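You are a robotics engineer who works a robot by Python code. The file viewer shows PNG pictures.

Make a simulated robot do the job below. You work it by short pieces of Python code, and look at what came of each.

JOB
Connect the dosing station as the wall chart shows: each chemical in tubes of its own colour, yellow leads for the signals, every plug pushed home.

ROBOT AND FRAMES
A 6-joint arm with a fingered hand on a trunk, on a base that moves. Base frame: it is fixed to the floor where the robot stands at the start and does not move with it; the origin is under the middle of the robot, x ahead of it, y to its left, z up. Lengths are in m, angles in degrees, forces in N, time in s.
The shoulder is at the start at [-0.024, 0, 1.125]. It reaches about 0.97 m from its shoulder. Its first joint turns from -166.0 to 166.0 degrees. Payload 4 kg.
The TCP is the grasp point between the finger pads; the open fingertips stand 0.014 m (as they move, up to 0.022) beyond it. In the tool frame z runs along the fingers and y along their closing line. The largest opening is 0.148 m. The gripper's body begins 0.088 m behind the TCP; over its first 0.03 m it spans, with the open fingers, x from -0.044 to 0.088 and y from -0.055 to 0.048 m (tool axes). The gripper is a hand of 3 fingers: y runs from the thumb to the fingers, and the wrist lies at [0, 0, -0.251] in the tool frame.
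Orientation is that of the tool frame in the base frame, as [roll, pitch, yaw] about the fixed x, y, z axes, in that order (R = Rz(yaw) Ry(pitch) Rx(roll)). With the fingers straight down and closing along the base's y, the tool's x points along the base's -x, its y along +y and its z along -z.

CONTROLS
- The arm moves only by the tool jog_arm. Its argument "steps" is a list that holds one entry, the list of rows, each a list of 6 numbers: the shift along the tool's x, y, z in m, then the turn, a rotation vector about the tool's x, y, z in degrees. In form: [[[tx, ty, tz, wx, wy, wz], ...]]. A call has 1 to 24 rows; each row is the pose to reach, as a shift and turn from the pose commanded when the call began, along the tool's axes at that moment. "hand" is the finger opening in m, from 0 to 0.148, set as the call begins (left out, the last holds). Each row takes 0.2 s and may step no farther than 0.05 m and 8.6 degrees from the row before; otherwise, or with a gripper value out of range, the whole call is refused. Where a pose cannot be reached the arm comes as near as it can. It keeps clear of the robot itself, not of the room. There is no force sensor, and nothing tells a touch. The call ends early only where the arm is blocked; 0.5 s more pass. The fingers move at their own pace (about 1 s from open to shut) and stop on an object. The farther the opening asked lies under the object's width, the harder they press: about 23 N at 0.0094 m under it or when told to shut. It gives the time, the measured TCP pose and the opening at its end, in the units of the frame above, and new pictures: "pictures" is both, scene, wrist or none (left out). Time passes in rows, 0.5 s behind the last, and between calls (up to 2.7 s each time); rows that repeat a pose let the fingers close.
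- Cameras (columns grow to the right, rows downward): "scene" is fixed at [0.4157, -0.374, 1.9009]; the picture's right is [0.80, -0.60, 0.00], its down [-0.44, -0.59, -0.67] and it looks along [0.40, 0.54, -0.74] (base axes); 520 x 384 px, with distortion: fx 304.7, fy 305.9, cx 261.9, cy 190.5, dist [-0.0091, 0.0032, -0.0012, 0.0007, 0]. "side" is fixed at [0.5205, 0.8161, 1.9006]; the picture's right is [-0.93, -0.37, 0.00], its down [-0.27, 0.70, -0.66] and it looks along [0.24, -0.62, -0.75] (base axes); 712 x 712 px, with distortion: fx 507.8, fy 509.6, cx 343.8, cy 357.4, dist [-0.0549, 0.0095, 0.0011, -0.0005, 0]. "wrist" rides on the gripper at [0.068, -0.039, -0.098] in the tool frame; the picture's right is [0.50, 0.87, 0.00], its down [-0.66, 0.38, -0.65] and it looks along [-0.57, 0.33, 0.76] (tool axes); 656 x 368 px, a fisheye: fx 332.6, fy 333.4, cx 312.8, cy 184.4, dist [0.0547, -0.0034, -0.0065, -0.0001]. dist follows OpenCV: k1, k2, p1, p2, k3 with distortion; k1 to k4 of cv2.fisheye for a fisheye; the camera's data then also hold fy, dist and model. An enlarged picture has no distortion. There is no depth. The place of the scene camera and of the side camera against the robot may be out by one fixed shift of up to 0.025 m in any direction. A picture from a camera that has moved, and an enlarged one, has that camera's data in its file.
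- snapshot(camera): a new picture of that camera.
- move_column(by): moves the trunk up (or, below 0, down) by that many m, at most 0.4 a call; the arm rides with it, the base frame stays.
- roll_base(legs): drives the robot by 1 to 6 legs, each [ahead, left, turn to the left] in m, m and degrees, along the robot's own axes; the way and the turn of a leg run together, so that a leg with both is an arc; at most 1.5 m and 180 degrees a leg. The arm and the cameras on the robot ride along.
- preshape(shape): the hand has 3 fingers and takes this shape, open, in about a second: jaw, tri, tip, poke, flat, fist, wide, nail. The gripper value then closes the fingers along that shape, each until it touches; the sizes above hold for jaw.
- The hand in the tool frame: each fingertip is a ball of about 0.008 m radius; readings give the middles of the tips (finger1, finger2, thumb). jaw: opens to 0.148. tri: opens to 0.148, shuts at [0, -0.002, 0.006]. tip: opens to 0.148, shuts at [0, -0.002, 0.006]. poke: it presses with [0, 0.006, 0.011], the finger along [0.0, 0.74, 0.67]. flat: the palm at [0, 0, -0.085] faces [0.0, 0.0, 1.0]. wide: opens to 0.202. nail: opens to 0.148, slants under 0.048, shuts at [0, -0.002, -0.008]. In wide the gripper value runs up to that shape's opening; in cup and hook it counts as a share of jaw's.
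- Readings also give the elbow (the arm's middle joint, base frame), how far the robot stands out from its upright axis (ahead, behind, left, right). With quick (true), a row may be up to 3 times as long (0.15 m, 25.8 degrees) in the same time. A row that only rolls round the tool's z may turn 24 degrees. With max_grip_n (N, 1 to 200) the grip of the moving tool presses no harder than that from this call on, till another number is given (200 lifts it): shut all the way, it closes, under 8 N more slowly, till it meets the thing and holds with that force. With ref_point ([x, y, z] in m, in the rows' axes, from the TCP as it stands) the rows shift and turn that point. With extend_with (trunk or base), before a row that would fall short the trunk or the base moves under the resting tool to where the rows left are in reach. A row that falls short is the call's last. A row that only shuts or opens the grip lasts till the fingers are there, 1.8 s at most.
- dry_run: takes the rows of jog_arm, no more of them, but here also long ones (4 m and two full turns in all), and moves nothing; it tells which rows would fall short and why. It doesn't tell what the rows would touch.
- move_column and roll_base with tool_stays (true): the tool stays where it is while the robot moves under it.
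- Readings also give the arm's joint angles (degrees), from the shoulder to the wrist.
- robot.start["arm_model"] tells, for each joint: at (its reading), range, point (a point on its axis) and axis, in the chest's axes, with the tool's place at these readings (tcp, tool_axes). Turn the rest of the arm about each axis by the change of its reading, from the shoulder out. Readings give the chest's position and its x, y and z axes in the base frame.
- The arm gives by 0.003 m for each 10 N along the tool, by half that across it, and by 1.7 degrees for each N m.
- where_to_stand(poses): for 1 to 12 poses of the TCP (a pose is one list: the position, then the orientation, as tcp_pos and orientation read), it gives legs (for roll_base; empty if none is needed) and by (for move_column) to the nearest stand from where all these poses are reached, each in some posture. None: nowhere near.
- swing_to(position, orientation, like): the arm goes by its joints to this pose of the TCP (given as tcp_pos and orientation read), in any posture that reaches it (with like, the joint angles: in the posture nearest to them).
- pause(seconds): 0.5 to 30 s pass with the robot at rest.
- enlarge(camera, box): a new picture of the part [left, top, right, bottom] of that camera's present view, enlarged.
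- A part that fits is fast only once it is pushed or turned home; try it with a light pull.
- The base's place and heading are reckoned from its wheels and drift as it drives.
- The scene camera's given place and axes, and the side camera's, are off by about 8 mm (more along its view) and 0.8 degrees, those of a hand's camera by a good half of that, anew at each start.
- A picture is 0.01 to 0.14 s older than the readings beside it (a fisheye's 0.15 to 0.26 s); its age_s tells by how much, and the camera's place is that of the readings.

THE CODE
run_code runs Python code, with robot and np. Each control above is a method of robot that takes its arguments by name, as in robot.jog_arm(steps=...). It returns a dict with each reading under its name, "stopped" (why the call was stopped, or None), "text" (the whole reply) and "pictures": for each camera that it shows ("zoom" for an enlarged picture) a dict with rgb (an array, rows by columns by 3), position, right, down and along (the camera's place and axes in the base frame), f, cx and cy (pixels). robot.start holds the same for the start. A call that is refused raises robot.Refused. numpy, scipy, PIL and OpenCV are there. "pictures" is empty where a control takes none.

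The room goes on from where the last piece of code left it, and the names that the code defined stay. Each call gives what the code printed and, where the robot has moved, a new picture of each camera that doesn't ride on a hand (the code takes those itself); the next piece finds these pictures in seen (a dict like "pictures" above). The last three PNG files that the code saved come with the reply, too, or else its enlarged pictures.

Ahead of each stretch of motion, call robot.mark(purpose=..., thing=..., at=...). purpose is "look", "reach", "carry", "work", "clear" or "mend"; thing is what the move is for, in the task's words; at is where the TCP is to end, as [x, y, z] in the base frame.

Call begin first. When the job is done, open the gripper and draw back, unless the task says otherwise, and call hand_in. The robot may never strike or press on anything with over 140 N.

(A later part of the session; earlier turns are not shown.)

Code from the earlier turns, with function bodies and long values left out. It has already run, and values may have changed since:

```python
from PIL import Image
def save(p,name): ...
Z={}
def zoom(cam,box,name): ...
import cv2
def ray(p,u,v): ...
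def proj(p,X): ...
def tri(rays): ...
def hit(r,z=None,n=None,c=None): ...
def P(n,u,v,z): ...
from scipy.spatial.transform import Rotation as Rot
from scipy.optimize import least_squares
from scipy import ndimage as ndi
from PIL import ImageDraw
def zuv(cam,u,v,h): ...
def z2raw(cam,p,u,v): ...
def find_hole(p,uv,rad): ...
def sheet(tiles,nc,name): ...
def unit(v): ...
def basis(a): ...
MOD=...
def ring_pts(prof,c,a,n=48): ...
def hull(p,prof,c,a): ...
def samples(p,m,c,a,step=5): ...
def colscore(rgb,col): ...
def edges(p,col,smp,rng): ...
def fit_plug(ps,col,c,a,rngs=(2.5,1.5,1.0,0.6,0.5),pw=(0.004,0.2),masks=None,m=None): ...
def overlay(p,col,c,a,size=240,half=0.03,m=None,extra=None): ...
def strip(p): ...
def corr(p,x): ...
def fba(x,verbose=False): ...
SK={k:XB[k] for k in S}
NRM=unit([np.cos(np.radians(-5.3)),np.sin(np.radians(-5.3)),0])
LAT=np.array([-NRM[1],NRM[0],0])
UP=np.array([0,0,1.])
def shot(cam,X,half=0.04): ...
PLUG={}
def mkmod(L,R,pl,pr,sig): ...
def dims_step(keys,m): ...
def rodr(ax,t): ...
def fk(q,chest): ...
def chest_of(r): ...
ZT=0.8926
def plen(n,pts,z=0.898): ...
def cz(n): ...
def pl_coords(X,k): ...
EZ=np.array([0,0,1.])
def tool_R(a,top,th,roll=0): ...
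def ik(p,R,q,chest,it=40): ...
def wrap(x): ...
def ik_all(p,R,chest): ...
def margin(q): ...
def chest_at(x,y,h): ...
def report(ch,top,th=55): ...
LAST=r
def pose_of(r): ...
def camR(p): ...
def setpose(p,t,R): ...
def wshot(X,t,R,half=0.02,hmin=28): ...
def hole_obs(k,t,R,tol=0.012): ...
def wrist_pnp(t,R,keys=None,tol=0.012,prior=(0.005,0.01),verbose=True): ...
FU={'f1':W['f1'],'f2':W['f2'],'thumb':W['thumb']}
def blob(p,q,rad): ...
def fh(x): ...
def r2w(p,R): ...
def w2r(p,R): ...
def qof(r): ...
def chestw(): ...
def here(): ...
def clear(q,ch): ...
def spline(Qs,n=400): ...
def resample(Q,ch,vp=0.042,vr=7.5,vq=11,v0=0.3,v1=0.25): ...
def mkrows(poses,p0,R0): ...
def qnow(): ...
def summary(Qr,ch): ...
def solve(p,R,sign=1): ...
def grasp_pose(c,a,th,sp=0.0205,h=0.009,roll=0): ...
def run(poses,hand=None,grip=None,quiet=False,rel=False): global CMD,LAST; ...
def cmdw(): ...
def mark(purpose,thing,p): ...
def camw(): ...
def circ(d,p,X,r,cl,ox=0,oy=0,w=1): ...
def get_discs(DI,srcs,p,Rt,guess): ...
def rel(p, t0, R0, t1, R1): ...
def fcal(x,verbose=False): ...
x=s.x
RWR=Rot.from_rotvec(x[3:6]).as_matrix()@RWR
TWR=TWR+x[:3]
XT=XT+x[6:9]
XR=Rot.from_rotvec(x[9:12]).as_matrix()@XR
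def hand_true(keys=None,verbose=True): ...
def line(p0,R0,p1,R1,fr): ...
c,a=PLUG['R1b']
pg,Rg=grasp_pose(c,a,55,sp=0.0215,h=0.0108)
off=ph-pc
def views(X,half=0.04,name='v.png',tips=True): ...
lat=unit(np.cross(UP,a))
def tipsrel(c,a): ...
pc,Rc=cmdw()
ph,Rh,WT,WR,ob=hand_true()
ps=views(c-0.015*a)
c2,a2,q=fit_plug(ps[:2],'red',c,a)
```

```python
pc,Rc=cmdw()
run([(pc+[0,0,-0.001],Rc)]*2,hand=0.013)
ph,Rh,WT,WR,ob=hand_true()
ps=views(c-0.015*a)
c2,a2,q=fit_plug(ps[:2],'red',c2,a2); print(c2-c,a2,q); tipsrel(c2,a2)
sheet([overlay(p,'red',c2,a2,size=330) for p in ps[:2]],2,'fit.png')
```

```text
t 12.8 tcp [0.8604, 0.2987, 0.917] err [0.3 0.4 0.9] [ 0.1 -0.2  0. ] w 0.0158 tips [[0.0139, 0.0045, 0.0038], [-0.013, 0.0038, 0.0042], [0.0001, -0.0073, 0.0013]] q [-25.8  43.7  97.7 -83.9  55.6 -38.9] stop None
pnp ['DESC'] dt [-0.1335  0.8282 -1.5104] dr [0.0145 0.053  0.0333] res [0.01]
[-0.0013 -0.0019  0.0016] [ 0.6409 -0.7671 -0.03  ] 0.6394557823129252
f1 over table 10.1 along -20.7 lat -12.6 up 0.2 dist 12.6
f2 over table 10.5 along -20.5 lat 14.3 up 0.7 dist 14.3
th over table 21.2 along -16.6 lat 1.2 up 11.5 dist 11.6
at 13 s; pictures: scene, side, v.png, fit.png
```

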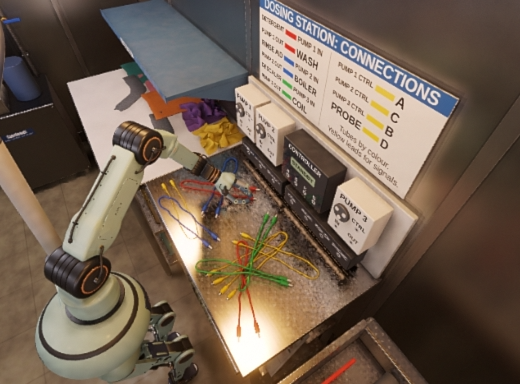

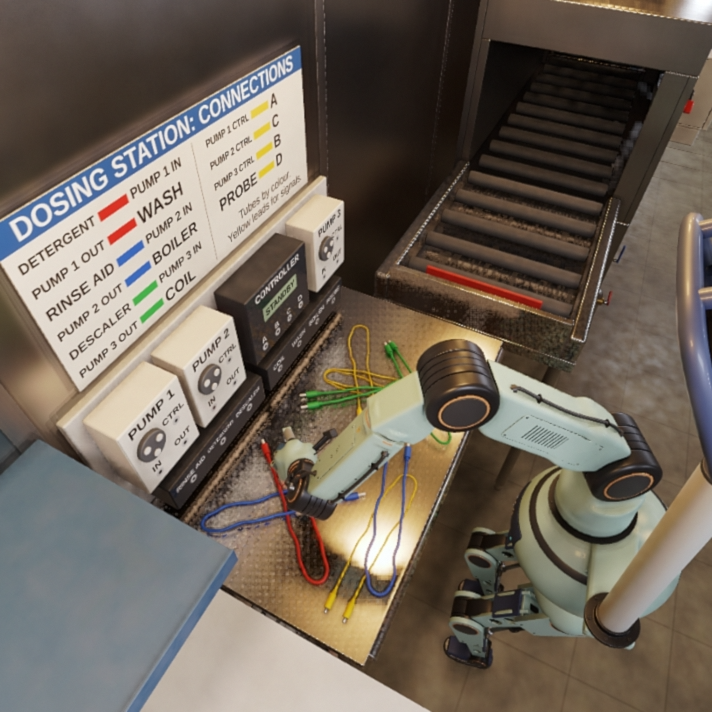

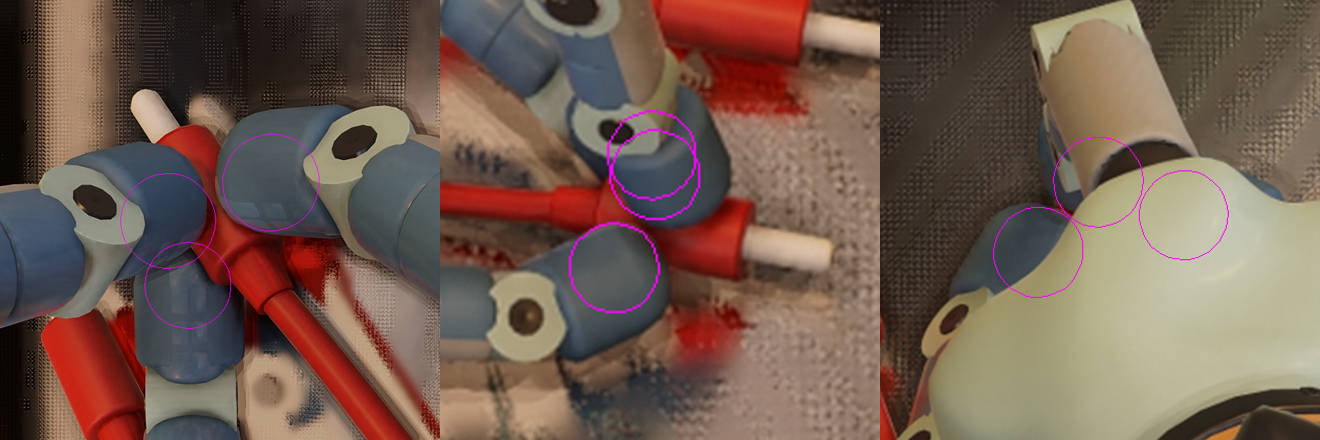

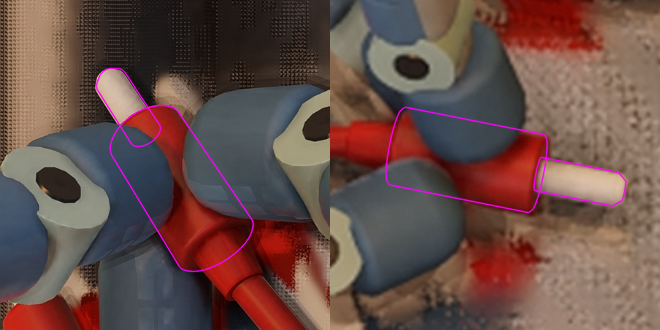

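```python
mark('carry','first plug of a red tube to DETERGENT',SK['DET']-0.025*NRM)
pc,Rc=cmdw()
run([(pc+[0,0,z],Rc) for z in (0.004,0.011,0.02,0.03)])
ph,Rh,WT,WR,ob=hand_true()
c3=c2+[0,0,0.03]
ps=views(c3-0.015*a)
c3,a3,q=fit_plug(ps[:2],'red',c3,a2); print(c3-c,a3,q); tipsrel(c3,a3)
sheet([overlay(p,'red',c3,a3,size=330) for p in ps[:2]],2,'fit.png')
```

```text
t 14.2 tcp [0.8607, 0.2981, 0.9484] err [ 0.6 -0.2  2.3] [ 0.1 -0.2  0. ] w 0.0162 tips [[0.0131, 0.0051, 0.0052], [-0.0131, 0.0056, 0.0052], [-0.0003, -0.0085, 0.0024]] q [-26.   40.1  98.4 -81.8  56.1 -42.3] stop None
pnp ['P2IN', 'DESC'] dt [-1.632   1.4772 -1.8764] dr [0.0435 0.0676 0.0518] res [0.01 0.02]
[-0.0018 -0.002   0.0327] [ 0.6347 -0.7709  0.054 ] 0.785234899328859
f1 over table 39.8 along -20.5 lat -12.4 up 0.6 dist 12.5
f2 over table 39.5 along -21.5 lat 13.7 up 0.3 dist 13.7
th over table 52.6 along -14.7 lat 1.1 up 13.1 dist 13.1
at 14 s; pictures: scene, side, v.png, fit.png
```

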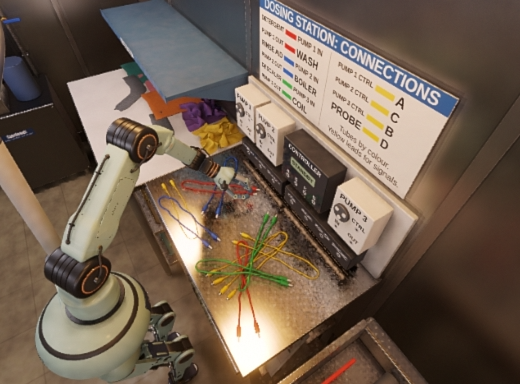

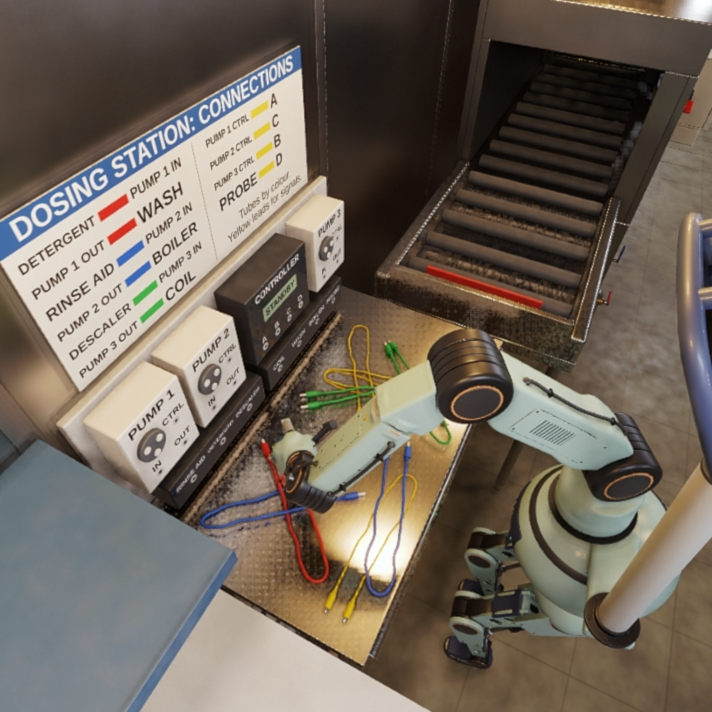

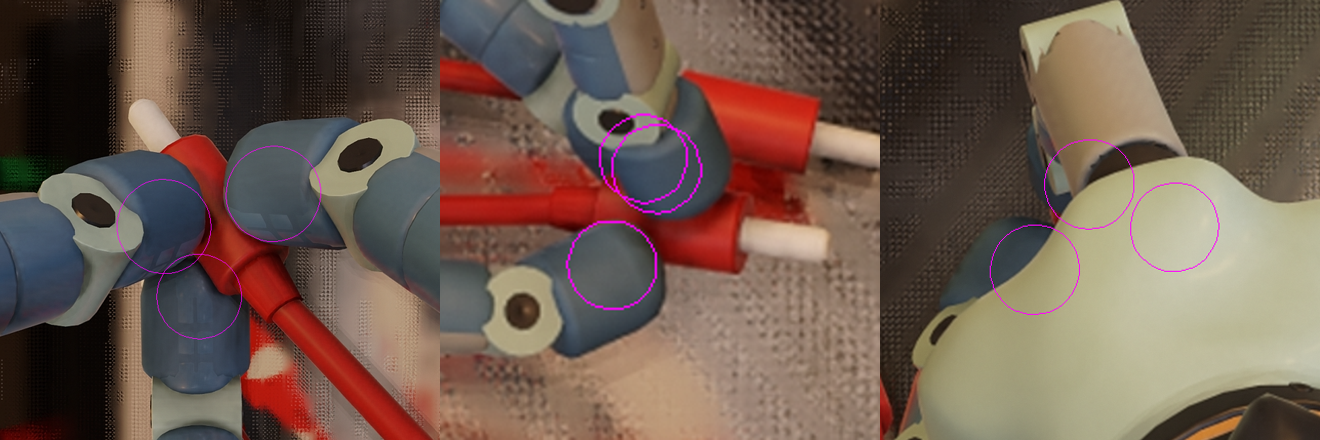

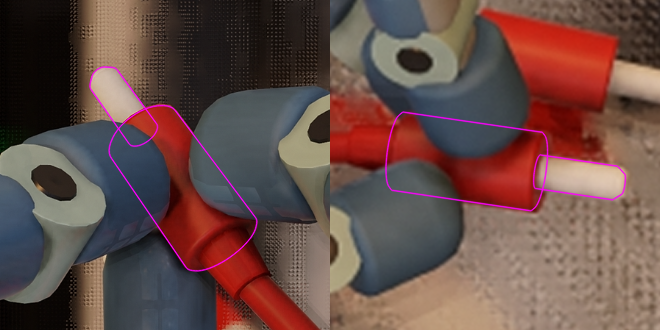

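```python
def finger_caps(ph,Rh,tips):
    caps=[]
    for nm,f in zip(['f1','f2','thumb'],tips):
        u=FU[nm]; f=np.array(f); an=np.radians(45 if nm=='thumb' else 55); d=np.sin(an)*u-np.cos(an)*EZ; out=np.cos(an)*u+np.sin(an)*EZ
        dip=f+0.022*d; pip=u*0.049-0.0395*EZ; mcp=u*0.035-0.087*EZ
        for A,B,r in [(f+0.0015*out+0.002*d,dip,0.0118),(dip,pip,0.012),(pip,mcp,0.013)]: caps.append((ph+Rh@A,ph+Rh@B,r))
    caps.append((ph-0.118*Rh[:,2],ph-0.15*Rh[:,2],0.052)); caps.append((ph-0.15*Rh[:,2],ph-0.25*Rh[:,2],0.05))
    return caps
def occluded(o,X,caps):
    # X: n x 3
    d=X-o; L=np.linalg.norm(d,axis=1); d=d/L[:,None]; res=np.zeros(len(X),bool)
    for A,B,r in caps:
        for f in np.linspace(0,1,6):
            P_=A+(B-A)*f; t=d@(P_-o); dist=np.linalg.norm(np.cross(d,P_-o),axis=1)
            res|=(dist<r)&(t<L+0.002)&(t>0.02)
    return res
def samples2(p,m,c,a,step,caps):
    H={k:hull(p,m[k],c,a) for k in ['body','pin','rel']}; out=[]; B=np.stack([a,*basis(a)])
    for k,others in [('body',['pin','rel']),('pin',['body']),('rel',['body'])]:
        loc,uv=H[k]; cen=uv.mean(0); n=len(uv)
        seg=np.linalg.norm(np.roll(uv,-1,0)-uv,axis=1); cum=np.r_[0,np.cumsum(seg)]
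        for s in np.arange(0,cum[-1],step):
            i=min(np.searchsorted(cum,s,'right')-1,n-1); f=(s-cum[i])/max(seg[i],1e-9); j=(i+1)%n
            q=uv[i]*(1-f)+uv[j]*f; t=(uv[j]-uv[i])/max(seg[i],1e-9); nr=np.array([t[1],-t[0]]); l=loc[i]*(1-f)+loc[j]*f
            if nr@(q-cen)<0: nr=-nr
            if k=='rel' and l[0]<-m['L']-0.008: continue
            fromfront=(p['position']-c)@a>0
            oth=[o for o in others if not(k=='body' and o=='pin' and not fromfront)]
            if any(cv2.pointPolygonTest(H[o][1].astype(np.float32),(float(q[0]),float(q[1])),True)>-3 for o in oth): continue
            out.append(('pin' if k=='pin' else 'body',l,q,nr))
    if caps and out:
        oc=occluded(p['position'],c+np.array([s[1] for s in out])@B,caps); out=[s for s,o in zip(out,oc) if not o]
    return out
def fit2(ps,col,c,a,caps=None,rngs=(3,2,1.2,0.8,0.5,0.5),pw=(0.003,0.15),prior=None,nopin=False):
    m=MOD['sig' if col=='yellow' else 'tube']; c=np.array(c,float); a=unit(a); c0=c.copy(); a0=a.copy()
    for rg in rngs:
        E=[]
        for ip,p in enumerate(ps):
            sc=p['f']/((c-p['position'])@p['along'])/1000
            smp=samples2(p,m,c,a,max(2,0.6*sc),caps)
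            if nopin: smp=[s for s in smp if s[0]!='pin' or (c+s[1][0]*a-SK['A'])@NRM<-0.002]
            e=edges(p,col,smp,max(2.5,rg*sc))
            if len(e)>3: E.append((p,sc,np.array([x[0] for x in e]),np.array([x[1] for x in e]),np.array([x[2] for x in e]),np.array([x[3] for x in e])))
        e1,e2=basis(a); B=np.stack([a,e1,e2])
        def f(x):
            R=Rot.from_rotvec(x[3]*e1+x[4]*e2).as_matrix(); out=[]
            for p,sc,loc,q,nr,w in E: out.append(((proj(p,c+x[:3]+loc@B@R.T)-q)*nr).sum(1)/sc*w)
            out.append((c+x[:3]-c0)/pw[0]*0.15); out.append((R@a-a0)/pw[1]*0.15)
            if prior: out.append(prior(c+x[:3],R@a))
            return np.concatenate(out)
        s=least_squares(f,np.zeros(5),loss='cauchy',f_scale=max(0.12,rg*0.25),x_scale=[1e-3]*3+[0.05]*2)
        c=c+s.x[:3]; a=unit(Rot.from_rotvec(s.x[3]*e1+s.x[4]*e2).apply(a))
    i=0; info=[]
    for e in E: n=len(e[2]); info.append((n,round(float(np.mean(np.abs(s.fun[i:i+n])<0.2)),2))); i+=n
    global EDG; EDG=E
    return c,a,info
def overlay2(p,col,c,a,size=330,half=0.026,extra=None):
    im=overlay(p,col,c,a,size,half,extra=extra); q=proj(p,c-0.008*a)[0]; h=half*p['f']/((c-p['position'])@p['along']); k=size/(2*h); d=ImageDraw.Draw(im)
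    for e in EDG:
        if e[0] is p:
            for uv in e[3]: d.point(tuple((uv-q+h)*k),fill=(0,255,0))
    return im
caps=finger_caps(ph,Rh,LAST['fingertips'])
c3,a3,info=fit2(ps[:2],'red',c3,a3,caps); print(info,a3); tipsrel(c3,a3)
CT=Rh.T@(c3-ph); AT=Rh.T@a3; print('in hand',CT*1000,AT)
def hand_for(c,a,CT,AT,roll=0):
    up=Rot.from_rotvec(a*np.radians(roll)).apply(unit(UP-a*(a@UP))); ut=unit(np.cross([1.,0,0],AT)); ut*=np.sign(-ut[1])
    R=np.stack([a,up,np.cross(a,up)],1)@np.stack([AT,ut,np.cross(AT,ut)],0); return c-R@CT,R
def plan(way,q0=None,**kw):
    ch=chestw(); q=ik(*cmdw(),qof(LAST),ch)[0] if q0 is None else q0; Qs=[q]
    for w in way:
        if isinstance(w,tuple):
            qq=solve(*w); 
            if qq is None: raise Exception('no ik')
            q=qq
        else: q=w
        Qs.append(q)
    Qr=resample(spline(Qs),ch,**kw); summary(Qr,ch); return [fk(q,ch)[:2] for q in Qr]
SOCK='DET'; pt,Rt=hand_for(SK[SOCK]-(0.0159+0.010)*NRM,NRM,CT,AT)
poses=plan([(pt-0.025*NRM+[0,0,0.0],Rt),(pt,Rt)],vp=0.03,vr=6)
run(poses)
```

```text
[(98, 0.91), (79, 0.7)] [ 0.6368 -0.7695  0.0485]
f1 over table 39.8 along -21.1 lat -12.8 up 1.0 dist 12.8
f2 over table 39.5 along -22.1 lat 13.4 up 0.8 dist 13.4
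th over table 52.6 along -15.3 lat 0.7 up 13.6 dist 13.6
in hand [ 0.8504 -7.1453 22.7916] [ 0.0254 -0.6122  0.7903]
rows 10 min clear 0.041 panel0 at 9 margin 39 min|q6| 24 end q [ -19.   34.  103. -125.   24.  -40.]
t 16.8 tcp [0.9275, 0.3763, 0.9724] err [-0.4  0.2  0. ] [-0.2 -0.   0.2] w 0.0122 tips [[0.0125, 0.008, 0.0057], [-0.0133, 0.008, 0.0059], [0.0002, -0.0134, 0.0053]] q [ -19.4   33.9  102.9 -125.3   24.1  -40. ] stop None
at 17 s; pictures: scene, side
```

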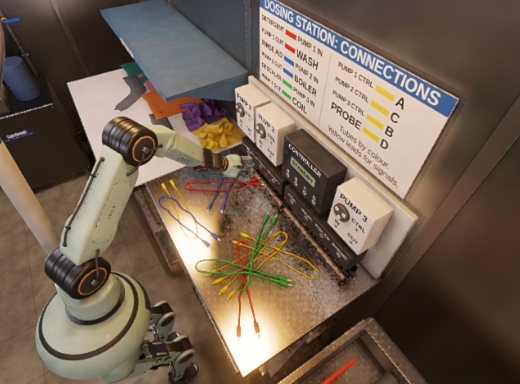

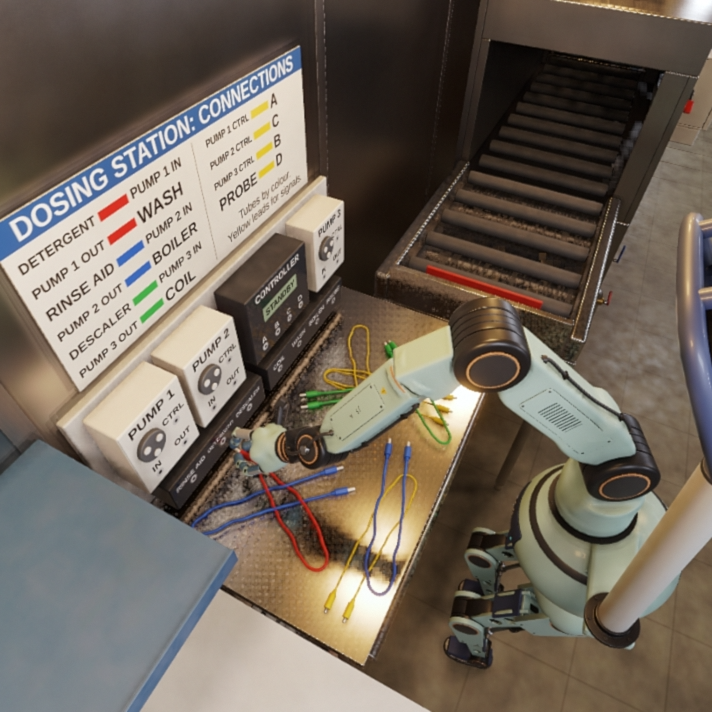

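```python
def near(k,n=5): return sorted(SK,key=lambda j:np.linalg.norm(SK[j]-SK[k]))[:n]
def measure(col,sock,show=True,nopin=False,rngs=(3,2,1.2,0.8,0.5,0.5),use=(0,1,2),dinit=None):
    global ph,Rh,WT,WR,CT,AT,PC,PA,ps
    ph,Rh,WT,WR,ob=hand_true(verbose=False)
    c=ph+Rh@CT; a=Rh@AT
    if dinit is not None: c=c+dinit
    ps=[wshot(c-0.005*a,WT,WR,half=0.036),shot('scene',c,0.04),shot('side',c,0.04)]
    caps=finger_caps(ph,Rh,LAST['fingertips']); m=MOD['sig' if col=='yellow' else 'tube']
    c,a,info=fit2([ps[i] for i in use],col,c,a,caps,nopin=nopin,rngs=rngs); PC,PA=c,a
    ct=Rh.T@(c-ph); at=Rh.T@a; print('socks',list(ob),'fit',info,'inhand',(ct*1000).round(1),'tilt %.1f side %.1f'%(np.degrees(np.arctan2(at[2],-at[1])),np.degrees(np.arcsin(at[0]))),'moved',((ct-CT)*1000).round(1)); CT,AT=ct,at
    tip=c+a*m['pl']; pc,Rc=cmdw()
    print('tip (depth,left,up) mm',(pl_coords(tip,sock)*1000).round(2),'face',(pl_coords(c,sock)*1000).round(2),'yaw %.1f pitch %.1f'%(np.degrees(np.arcsin(a@LAT)),np.degrees(np.arcsin(a[2]))),'hand-cmd',(np.array([(ph-pc)@NRM,(ph-pc)@LAT,(ph-pc)[2]])*1000).round(1))
    if show: sheet([overlay2(p,col,c,a,size=340,half=0.03,extra=[SK[sock]]) for p in ps],3,'fit.png')
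measure('red','DET')
```

```text
socks ['P1IN', 'P1OUT', 'P2IN', 'RINSE', 'DET'] fit [(25, 0.68), (16, 0.31), (23, 0.87)] inhand [ 2.  -8.5 22.1] tilt 39.7 side 3.3 moved [ 1.1 -1.3 -0.7]
tip (depth,left,up) mm [-11.2   -0.48   3.02] face [-26.73   0.02  -0.45] yaw -1.8 pitch 12.6 hand-cmd [-1.1  1.1 -1.9]
at 17 s; pictures: fit.png
```

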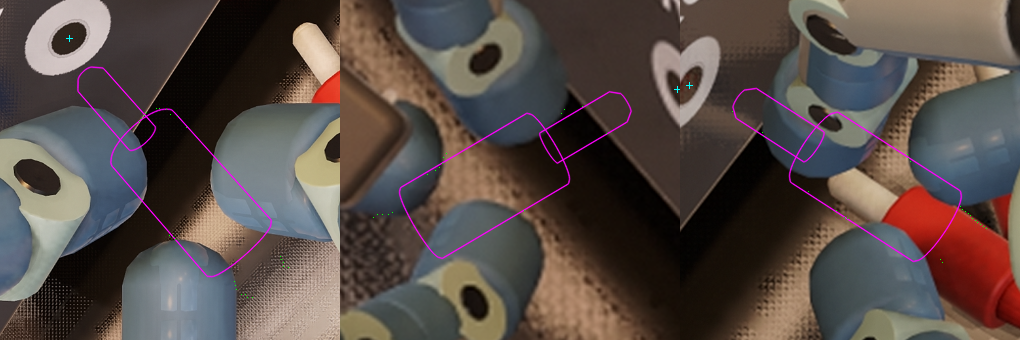

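```python
X=np.array([0.88,0.36,0.90])
p1=shot('side',X,0.16); p2=shot('scene',X,0.2); pw=setpose(robot.snapshot(camera='wrist')['pictures']['wrist'],WT,WR); Z['a']=p1;Z['b']=p2;Z['w']=pw
im=Image.new('RGB',(712+656,752)); im.paste(Image.fromarray(p1['rgb']),(0,0)); im.paste(Image.fromarray(p2['rgb']),(712,0)); im.paste(Image.fromarray(pw['rgb']),(712,384)); im.save('v.png')
```

```text
at 17 s; pictures: v.png
```

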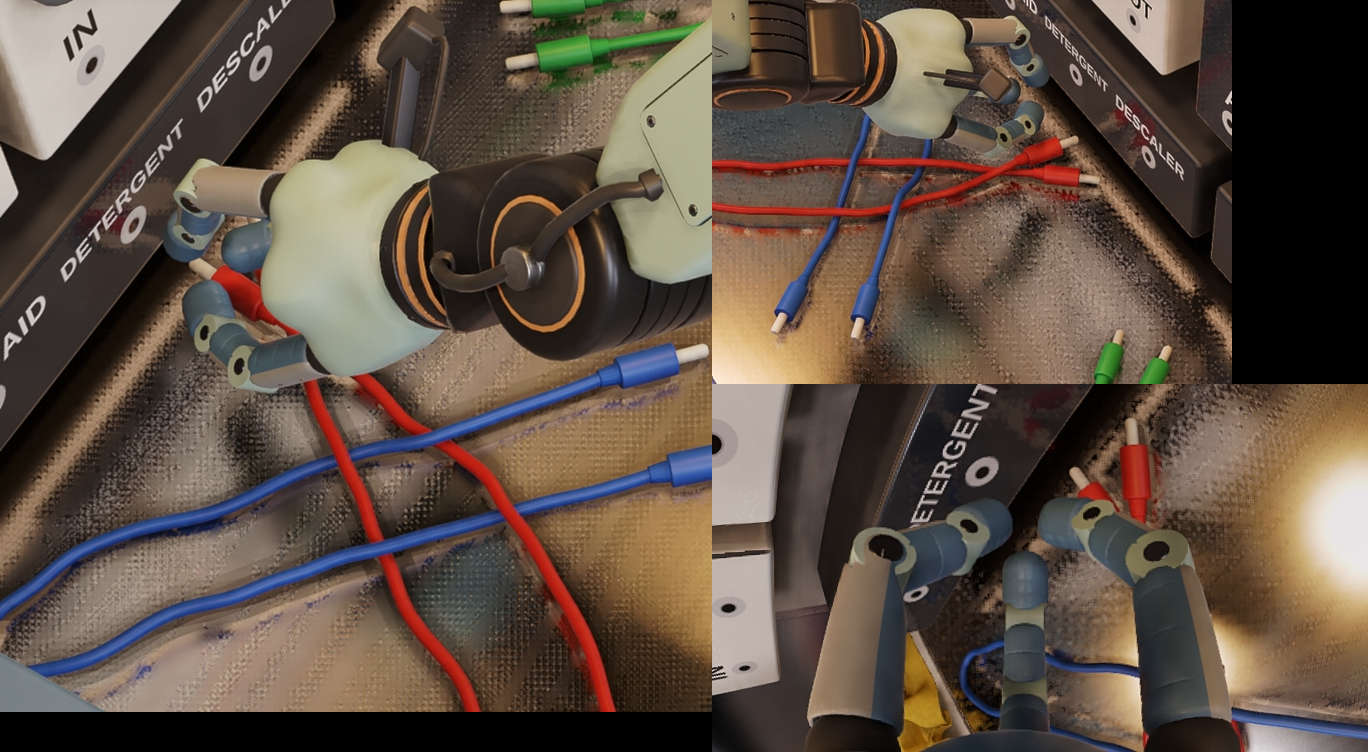

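```python
def locate(col,p,mid,tip,z=None,wrist=False,use=(0,1),name=None):
    z=z or ZT+0.007; m=MOD['sig' if col=='yellow' else 'tube']
    A=hit(ray(p,*mid),z=z); B=hit(ray(p,*tip),z=z); a=unit(B-A); c=A+a*m['L']/2
    ps=[shot('side',c),shot('scene',c)]; ps=[ps[i] for i in use]
    if wrist:
        w=wshot(c,WT,WR,half=0.036)
        if w is not None: ps.append(w)
    caps=finger_caps(ph,Rh,LAST['fingertips'])
    c,a,info=fit2(ps,col,c,a,caps,prior=lambda c,a:[(c[2]-ZT-m['R'])/0.001*0.3])
    print(name,c,'heading %.1f pitch %.1f'%(np.degrees(np.arctan2(a[1],a[0])),np.degrees(np.arcsin(a[2]))),info)
    if name: PLUG[name]=(c,a)
    return [overlay2(p,col,c,a,size=220,half=0.035) for p in ps]
tl=locate('red',Z['b'],(1046-712,152),(1077-712,139),wrist=True,name='R1b')+locate('red',Z['b'],(1062-712,177),(1098-712,181),wrist=True,name='R1a',use=(1,))
tl+=locate('blue',Z['b'],(865-712,303),(857-712,337),name='B1a')+locate('blue',Z['b'],(792-712,299),(775-712,332),name='B1b')
sheet(tl,5,'fit.png')
```

```text
R1b [0.9566 0.3556 0.9057] heading -12.1 pitch 2.8 [(23, 0.61), (136, 0.86), (90, 0.89)]
R1a [0.952  0.3231 0.8998] heading -45.8 pitch 0.2 [(133, 0.71), (192, 0.9)]
B1a [0.7451 0.309  0.8999] heading -138.5 pitch -4.6 [(77, 1.0), (122, 0.93)]
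B1b [0.7037 0.3457 0.8999] heading -145.5 pitch 0.1 [(199, 0.94), (121, 0.93)]
at 17 s; pictures: fit.png
```

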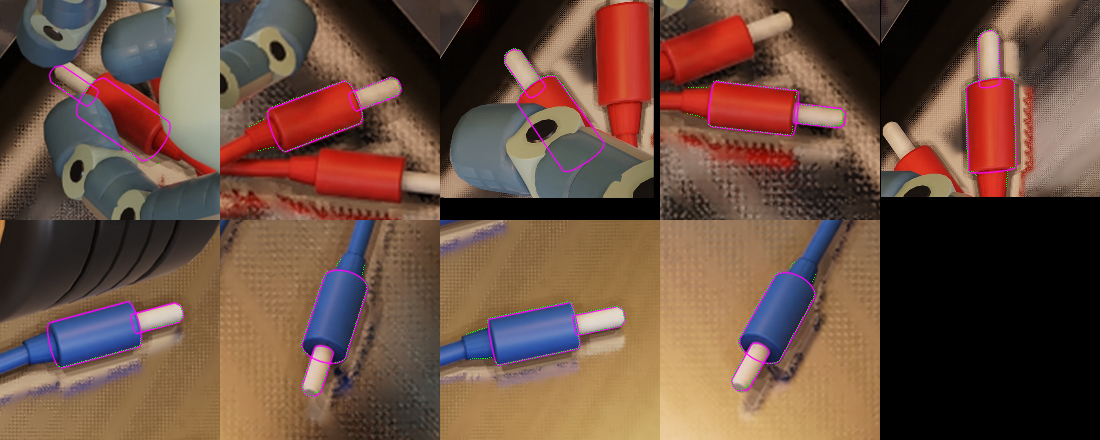

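```python
tip,e=tri([ray(Z['a'],192,263),ray(Z['b'],365,139)]); rear,e2=tri([ray(Z['a'],256,302),ray(Z['b'],319,158)]); print(tip,e,rear,e2)
a=unit(tip-rear); c=tip-0.0159*a
ps=[shot('side',c),shot('scene',c),wshot(c,WT,WR,half=0.036)]; caps=finger_caps(ph,Rh,LAST['fingertips'])
c,a,info=fit2(ps,'red',c,a,caps,rngs=(2,1.2,0.8,0.5,0.5)); print(c,'heading %.1f pitch %.1f'%(np.degrees(np.arctan2(a[1],a[0])),np.degrees(np.arcsin(a[2]))),info); PLUG['R1b']=(c,a)
sheet([overlay2(p,'red',c,a,size=330,half=0.04) for p in ps],3,'fit.png')
print('strip bottom edge',pl_coords(hit(ray(Z['a'],150,292),n=NRM,c=SK['DET']@NRM),'DET'),pl_coords(c,'DET'),pl_coords(PLUG['R1a'][0],'DET'))
```

```text
[0.9708 0.3511 0.9073] [np.float64(0.0001417665724356702), np.float64(0.00014176657243558842)] [0.9325 0.3578 0.9059] [np.float64(0.0008607630413274251), np.float64(0.000860763041327519)]
[0.9552 0.354  0.9075] heading -11.8 pitch 2.3 [(73, 0.96), (136, 0.9), (43, 0.72)]
strip bottom edge [ 0.      0.0031 -0.0526] [-0.025  -0.0161 -0.05  ] [-0.0253 -0.0472 -0.0576]
at 17 s; pictures: fit.png
```

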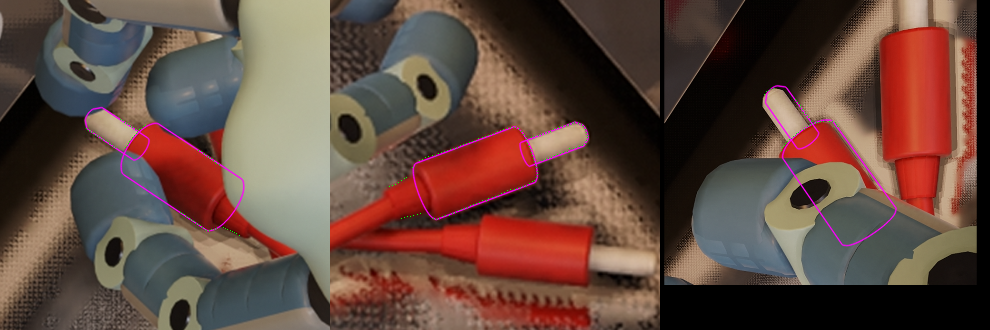

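```python
ph,Rh,WT,WR,ob=hand_true()
t,R,ob=wrist_pnp(WT,WR,prior=(0.02,0.05))
p=wshot(c,WT,WR,half=0.036); print({k:v for k,v in p.items() if k!='rgb'},p['rgb'].shape)
# same point in two differently cropped enlargements
for half in (0.02,0.036,0.06):
    p=wshot(PLUG['R1a'][0],WT,WR,half=half); cc,aa,info=fit2([p],'red',*PLUG['R1a'],caps,rngs=(2,1.2,0.8,0.5,0.5),pw=(0.01,0.15)); print(half,cc,aa,info,p['f'],p['rgb'].shape)
for half in (0.02,0.036):
    p=wshot(c,WT,WR,half=half); cc,aa,info=fit2([p,ps[1]],'red',c,a,caps,rngs=(2,1.2,0.8,0.5,0.5),pw=(0.01,0.15)); print('w+scene',cc,aa,info)
    cc,aa,info=fit2([p,ps[0]],'red',c,a,caps,rngs=(2,1.2,0.8,0.5,0.5),pw=(0.01,0.15)); print('w+side',cc,aa,info)
```

```text
pnp ['P1IN', 'P1OUT', 'P2IN', 'RINSE', 'DET'] dt [-0.7459  0.9569 -2.0623] dr [ 0.1148  0.0005 -0.1294] res [0.02 0.09 0.1  0.03 0.05]
pnp ['P1IN', 'P1OUT', 'RINSE', 'DET'] dt [-0.1057 -0.0066  0.1736] dr [-0.0257  0.0234 -0.0327] res [0. 0. 0. 0.]
{'position': array([0.8695, 0.3068, 1.061 ]), 'right': array([-0.5603, -0.4663, -0.6846]), 'down': array([-0.7043,  0.7031,  0.0975]), 'along': array([ 0.4359,  0.5368, -0.7224]), 'f': 1505.9, 'cx': 1.5, 'cy': 716.4, 'age_s': 0.185} (656, 656, 3)
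0.02 [0.9499 0.3229 0.9038] [ 0.7026 -0.7112 -0.0222] [(149, 0.99)] 2431.0 (656, 656, 3)
0.036 [0.951  0.323  0.9019] [ 0.6986 -0.7155 -0.0066] [(191, 0.97)] 1314.5 (656, 656, 3)
0.06 [0.9516 0.323  0.9008] [ 0.6987 -0.7154 -0.0029] [(189, 0.99)] 785.2 (656, 656, 3)
w+scene [0.9564 0.3555 0.9056] [ 0.9817 -0.189   0.0234] [(89, 0.72), (138, 0.76)]
w+side [0.9548 0.3546 0.9088] [ 0.9783 -0.2026  0.0428] [(91, 1.0), (73, 0.97)]
w+scene [0.9566 0.3555 0.9057] [ 0.9789 -0.2001  0.0406] [(90, 0.78), (138, 0.67)]
w+side [0.9548 0.3546 0.9088] [ 0.9783 -0.2032  0.0414] [(90, 1.0), (73, 0.97)]
at 17 s; pictures: 289_zoom.png, 290_zoom.png, 291_zoom.png
```

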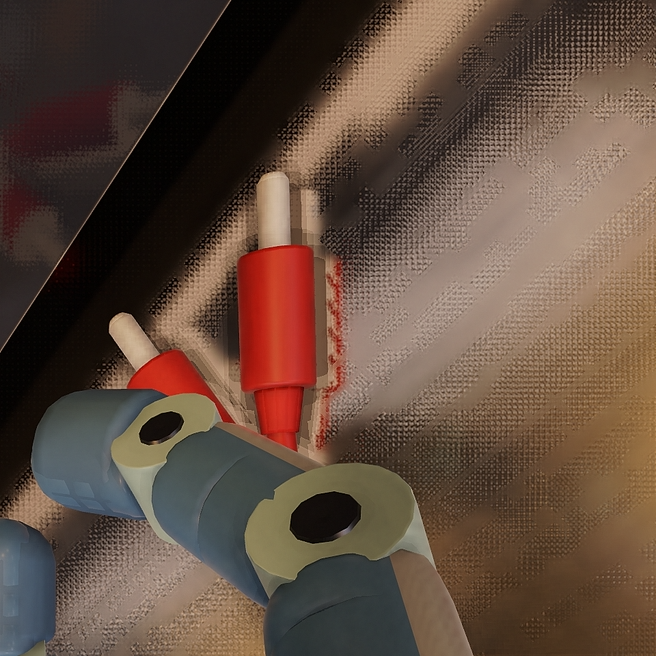

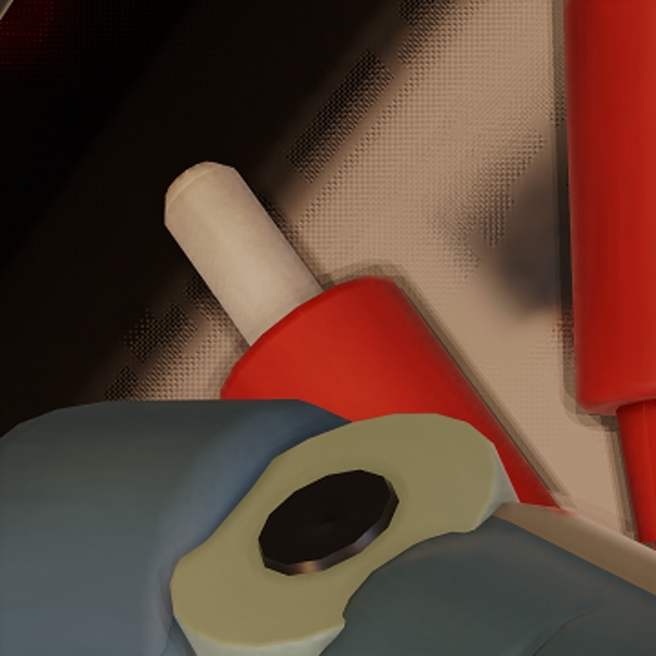

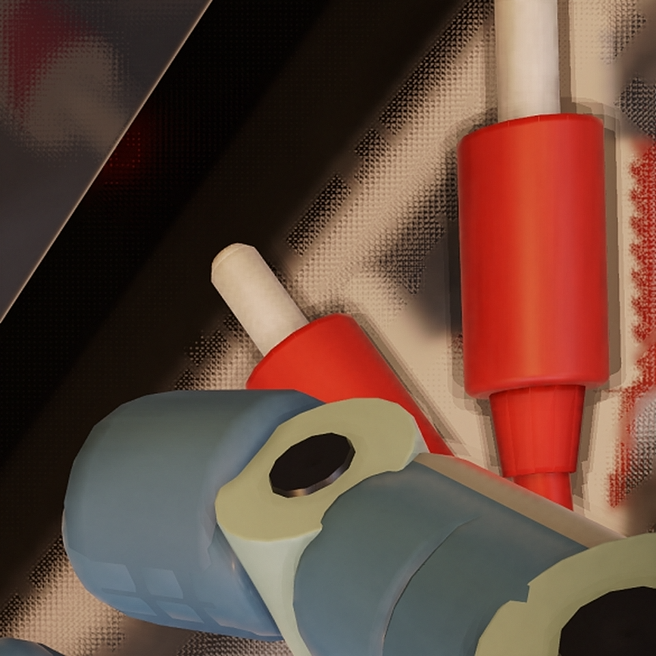

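```python
mark('mend','first plug of a red tube',c)
def tips_pose(Pm,a,th,w):
    # hand pose that puts the middle of the two fingertips (opening w) at Pm
    R=tool_R(unit(a*[1,1,0]),'thumb',th); return Pm-R@np.array([0,(0.008+w/2)/2,0.0058]),R
c,a=np.array([0.9548,0.3546,0.9088]),unit([0.978,-0.203,0.04])
Pm=c-0.0215*a; Pm[2]=0.928; p1,R1=tips_pose(Pm,a,45,0.021)
pc,Rc=cmdw(); run(line(pc,Rc,p1,R1,[0.2,0.5,0.8,1]),hand=0.021)
ph,Rh,WT,WR,ob=hand_true(); print('true-aim',(ph-p1)*1000)
ps=views(c-0.012*a,half=0.045); caps=finger_caps(ph,Rh,LAST['fingertips'])
c,a,info=fit2(ps,'red',c,a,caps); print(c,'heading %.1f pitch %.1f'%(np.degrees(np.arctan2(a[1],a[0])),np.degrees(np.arcsin(a[2]))),info); tipsrel(c,a)
sheet([overlay2(p,'red',c,a,size=300,half=0.035) for p in ps],3,'fit.png')
```

```text
t 18.1 tcp [0.9311, 0.3631, 0.944] err [ 0.6  1.  -1.2] [0.3 0.1 0.3] w 0.0198 tips [[0.0155, 0.0083, 0.0063], [-0.0159, 0.009, 0.0061], [0.0, -0.0172, 0.006]] q [-19.3  37.2  96.5 -94.8  22.7 -63.9] stop None
pnp [] dt [0. 0. 0.] dr [0. 0. 0.] res []
true-aim [ 0.5671  1.035  -1.2402]
[0.9552 0.3531 0.9074] heading -12.2 pitch 2.3 [(82, 0.73), (68, 0.57), (62, 1.0)]
f1 over table 34.4 along -19.9 lat -13.2 up 20.5 dist 24.3
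f2 over table 34.2 along -20.9 lat 18.2 up 20.3 dist 27.3
th over table 52.7 along -1.5 lat 2.5 up 38.0 dist 38.1
at 18 s; pictures: scene, side, v.png, fit.png
```

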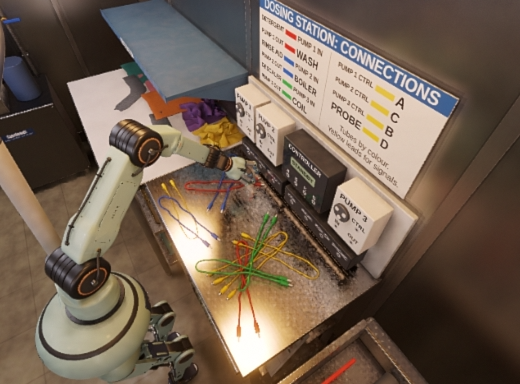

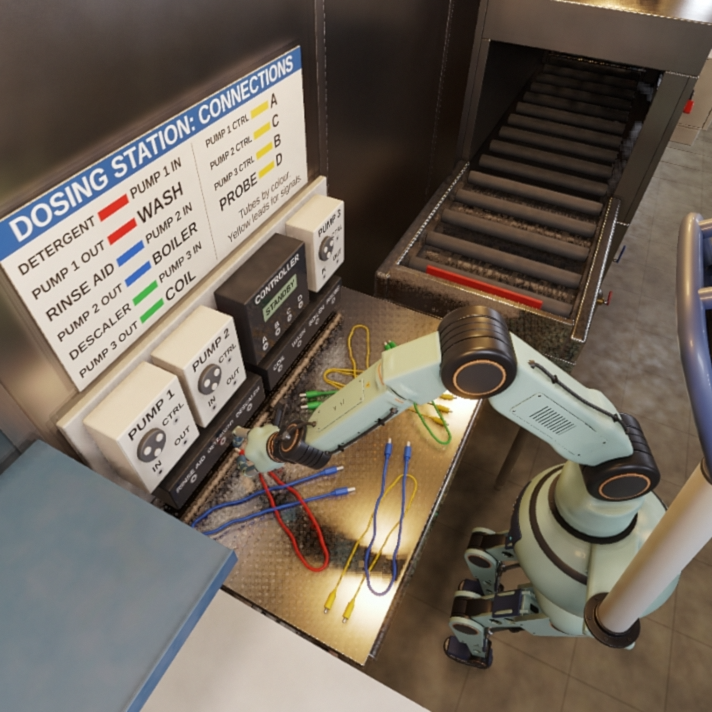

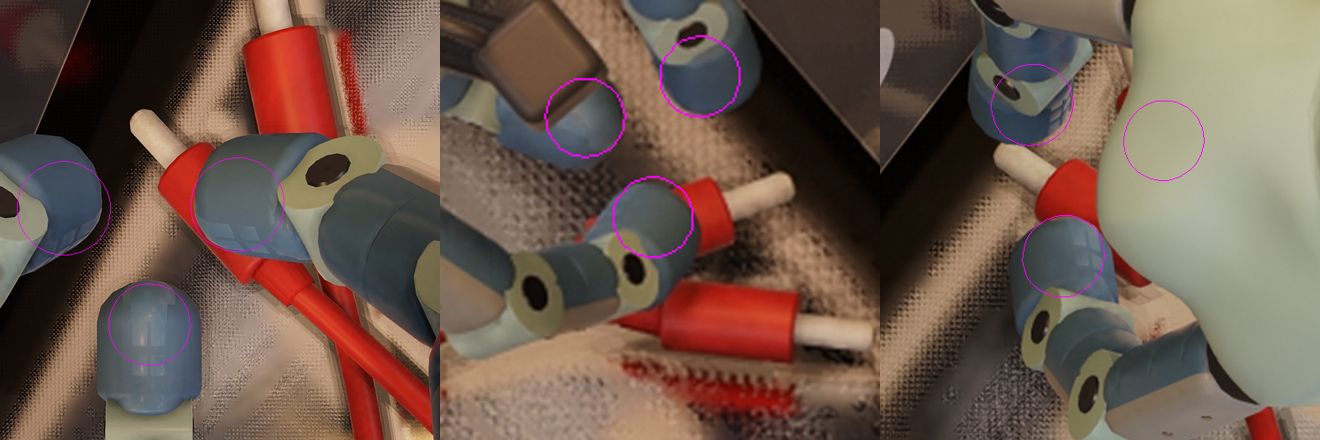

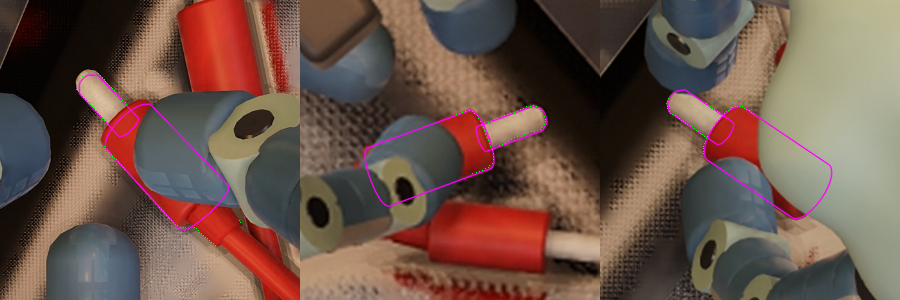

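```python
ah=unit(a*[1,1,0]); lat=np.cross(UP,ah); P0=c-0.0215*a
poses=[]
for l,z,dy in [(-0.001,0.921,0),(0.0,0.916,0),(0.007,0.914,2),(0.014,0.909,4),(0.019,0.905,6)]:
    Pm=P0+l*lat; Pm[2]=z; poses.append(tips_pose(Pm,Rot.from_euler('z',dy,degrees=True).apply(ah),46,0.021))
run(poses)
ph,Rh,WT,WR,ob=hand_true()
c1=c+0.021*lat; a1=Rot.from_euler('z',6,degrees=True).apply(a)
ps=views(c1-0.012*a,half=0.045); caps=finger_caps(ph,Rh,LAST['fingertips'])
c1,a1,info=fit2(ps,'red',c1,a1,caps,rngs=(5,4,3,2,1.2,0.8,0.5)); print(c1,'heading %.1f pitch %.1f'%(np.degrees(np.arctan2(a1[1],a1[0])),np.degrees(np.arcsin(a1[2]))),info); tipsrel(c1,a1)
sheet([overlay2(p,'red',c1,a1,size=300,half=0.035) for p in ps],3,'fit.png')
```

```text
t 19.5 tcp [0.9335, 0.38, 0.9235] err [-1.2  0.4  1.2] [-0.2 -0.   0.1] w 0.0198 tips [[0.0153, 0.0063, 0.0046], [-0.0159, 0.009, 0.0061], [0.0, -0.0172, 0.006]] q [ -19.5   39.8   96.6 -109.    20.9  -53.5] stop None
pnp ['DET'] dt [-1.1337  0.903  -0.86  ] dr [0.0014 0.03   0.0294] res [0.01]
[0.9571 0.377  0.9035] heading -1.5 pitch 14.6 [(93, 0.62), (30, 0.43), (36, 0.61)]
f1 over table 15.7 along -19.4 lat -15.4 up 10.1 dist 18.4
f2 over table 12.7 along -18.6 lat 15.8 up 6.7 dist 17.1
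th over table 31.6 along 2.5 lat -1.5 up 20.8 dist 20.9
at 21 s; pictures: scene, side, v.png, fit.png
```

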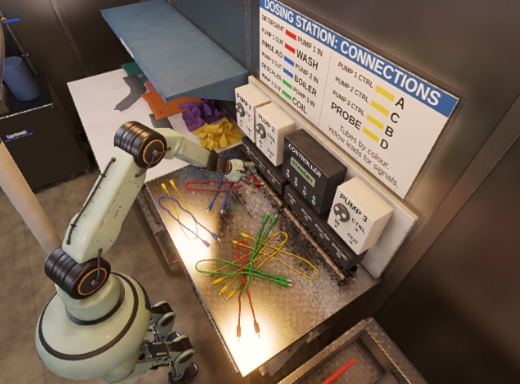

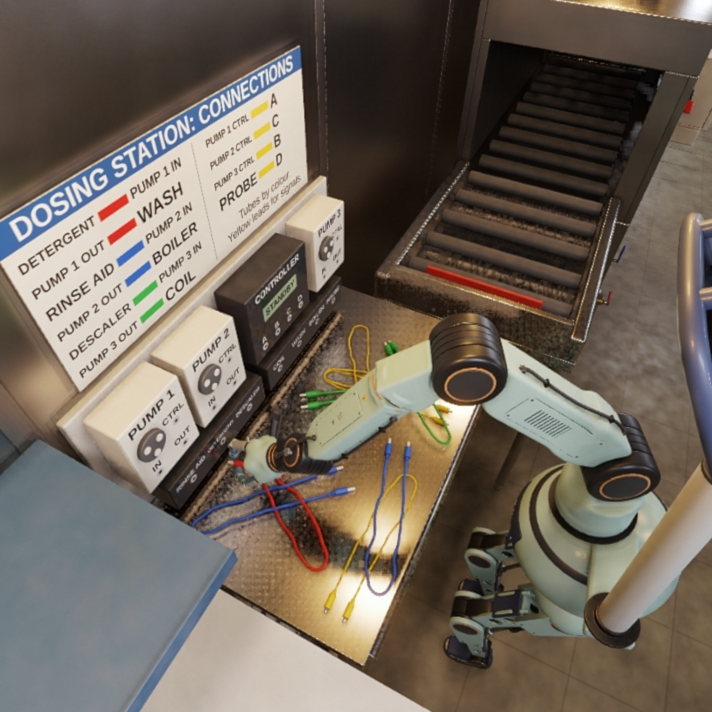

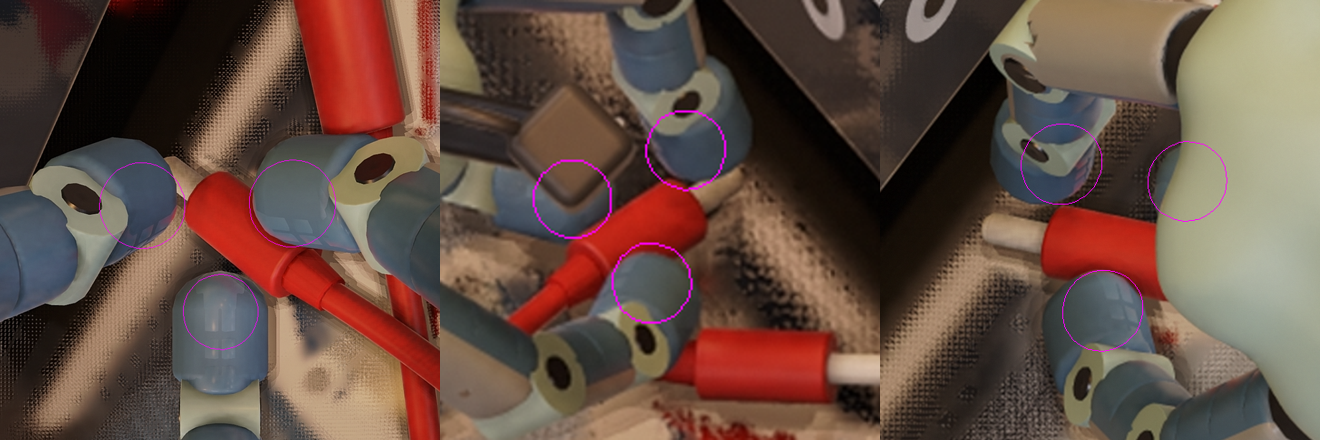

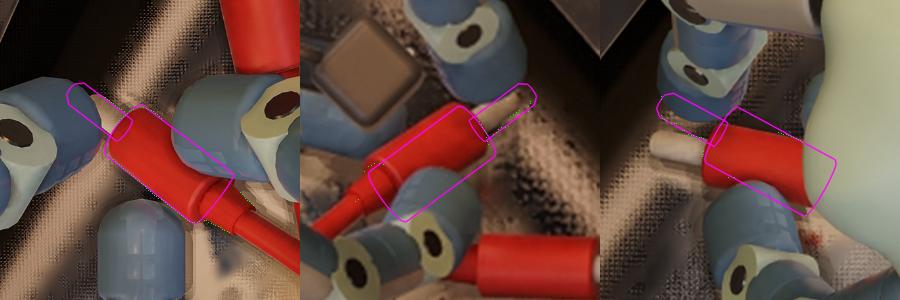

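```python
def colmask(rgb,col):
    hsv=cv2.cvtColor(cv2.GaussianBlur(rgb,(0,0),1.2),cv2.COLOR_RGB2HSV).astype(float); h=hsv[...,0]*2; s=hsv[...,1]/255; v=hsv[...,2]/255
    if col=='red': m=((h<16)|(h>345))&(s>0.6)&(v>0.25)
    if col=='green': m=(h>85)&(h<150)&(s>0.45)&(v>0.18)
    if col=='blue': m=(h>213)&(h<250)&(s>0.4)&(v>0.2)
    if col=='yellow': m=(h>38)&(h<62)&(s>0.72)&(v>0.4)
    return m
def coarse(ps,col,c,a,caps=None,sp=0.006,sa=0.15,flat=False,seed=0):
    m=MOD['sig' if col=='yellow' else 'tube']; L,R=m['L'],m['R']; rng=np.random.default_rng(seed); maps=[]
    for p in ps:
        sc=p['f']/((c-p['position'])@p['along'])/1000; M=colmask(p['rgb'],col).astype(np.float32)*2-1
        if caps:
            Hh,Ww=M.shape; vv,uu=np.mgrid[0:Hh:6,0:Ww:6]; d=np.outer((uu.ravel()-p['cx'])/p['f'],p['right'])+np.outer((vv.ravel()-p['cy'])/p['f'],p['down'])+p['along']
            oc=occluded(p['position'],p['position']+d*((c-0.013*a-p['position'])@p['along']),caps).reshape(vv.shape)
            oc=cv2.resize(oc.astype(np.float32),(Ww,Hh))>0.5; M[oc&(M<0)]=0
            if col=='blue': M[oc]=0
        maps.append(cv2.GaussianBlur(M,(0,0),max(0.7*sc,1)))
    pts=[(s,l*R,1) for s in np.linspace(-L+0.002,-0.002,6) for l in(-0.72,0,0.72)]+[(s,l*(R+0.0018),-1) for s in np.linspace(-L+0.002,-0.002,6) for l in(-1,1)]
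    pts+=[(s,0,-1) for s in (0.007,0.009)]+[(0.006,l*R*0.75,-1.5) for l in(-1,1)]+[(-L-s,0,1) for s in(0.003,0.007)]+[(-L-0.007,l*R*1.05,-1.5) for l in(-1,1)]
    pts=np.array(pts); e1,e2=basis(a); mu=np.zeros(5); sg=np.array([sp,sp,0.001 if flat else sp,sa,0.05 if flat else sa]); sg0=sg.copy(); Cv=np.diag(sg**2)
    for it in range(9):
        x=rng.multivariate_normal(mu,Cv,6000 if it<2 else 1500); A=a+x[:,3:4]*e1+x[:,4:5]*e2; A/=np.linalg.norm(A,axis=1)[:,None]; Cc=c+x[:,:3]-0.013*a+0.013*A; S_=-0.15*((x/sg0)**2).sum(1)
        for p,M in zip(ps,maps):
            n=np.cross(A,Cc-p['position']); n/=np.linalg.norm(n,axis=1)[:,None]
            X=Cc[:,None]+pts[None,:,0:1]*A[:,None]+pts[None,:,1:2]*n[:,None]; uv=proj(p,X.reshape(-1,3))
            S_+=ndi.map_coordinates(M,[uv[:,1],uv[:,0]],order=1,cval=0).reshape(len(x),-1)@pts[:,2]
        el=np.argsort(-S_)[:60]; mu=x[el].mean(0); Cv=np.cov(x[el].T)*1.5+np.diag((sg0*0.01)**2)
    i=el[0]; return Cc[i],A[i]
def hp(a): return 'heading %.1f pitch %.1f'%(np.degrees(np.arctan2(a[1],a[0])),np.degrees(np.arcsin(a[2])))
c1,a1=coarse(ps,'red',c+0.021*lat,Rot.from_euler('z',6,degrees=True).apply(a),caps); print(c1,hp(a1))
c1,a1,info=fit2(ps,'red',c1,a1,caps,rngs=(1.5,1.2,0.8,0.5,0.5)); print(c1,hp(a1),info); tipsrel(c1,a1)
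sheet([overlay2(p,'red',c1,a1,size=300,half=0.035) for p in ps],3,'fit.png')
```

```text
[0.9607 0.3808 0.8983] heading 8.6 pitch -11.6
[0.9606 0.3802 0.8984] heading 5.0 pitch -9.8 [(41, 0.59), (44, 0.34), (74, 0.95)]
f1 over table 15.7 along -28.0 lat -15.8 up 5.2 dist 16.6
f2 over table 12.7 along -22.4 lat 15.0 up 3.1 dist 15.3
th over table 31.6 along -11.1 lat -4.1 up 24.3 dist 24.6
at 21 s; pictures: fit.png
```

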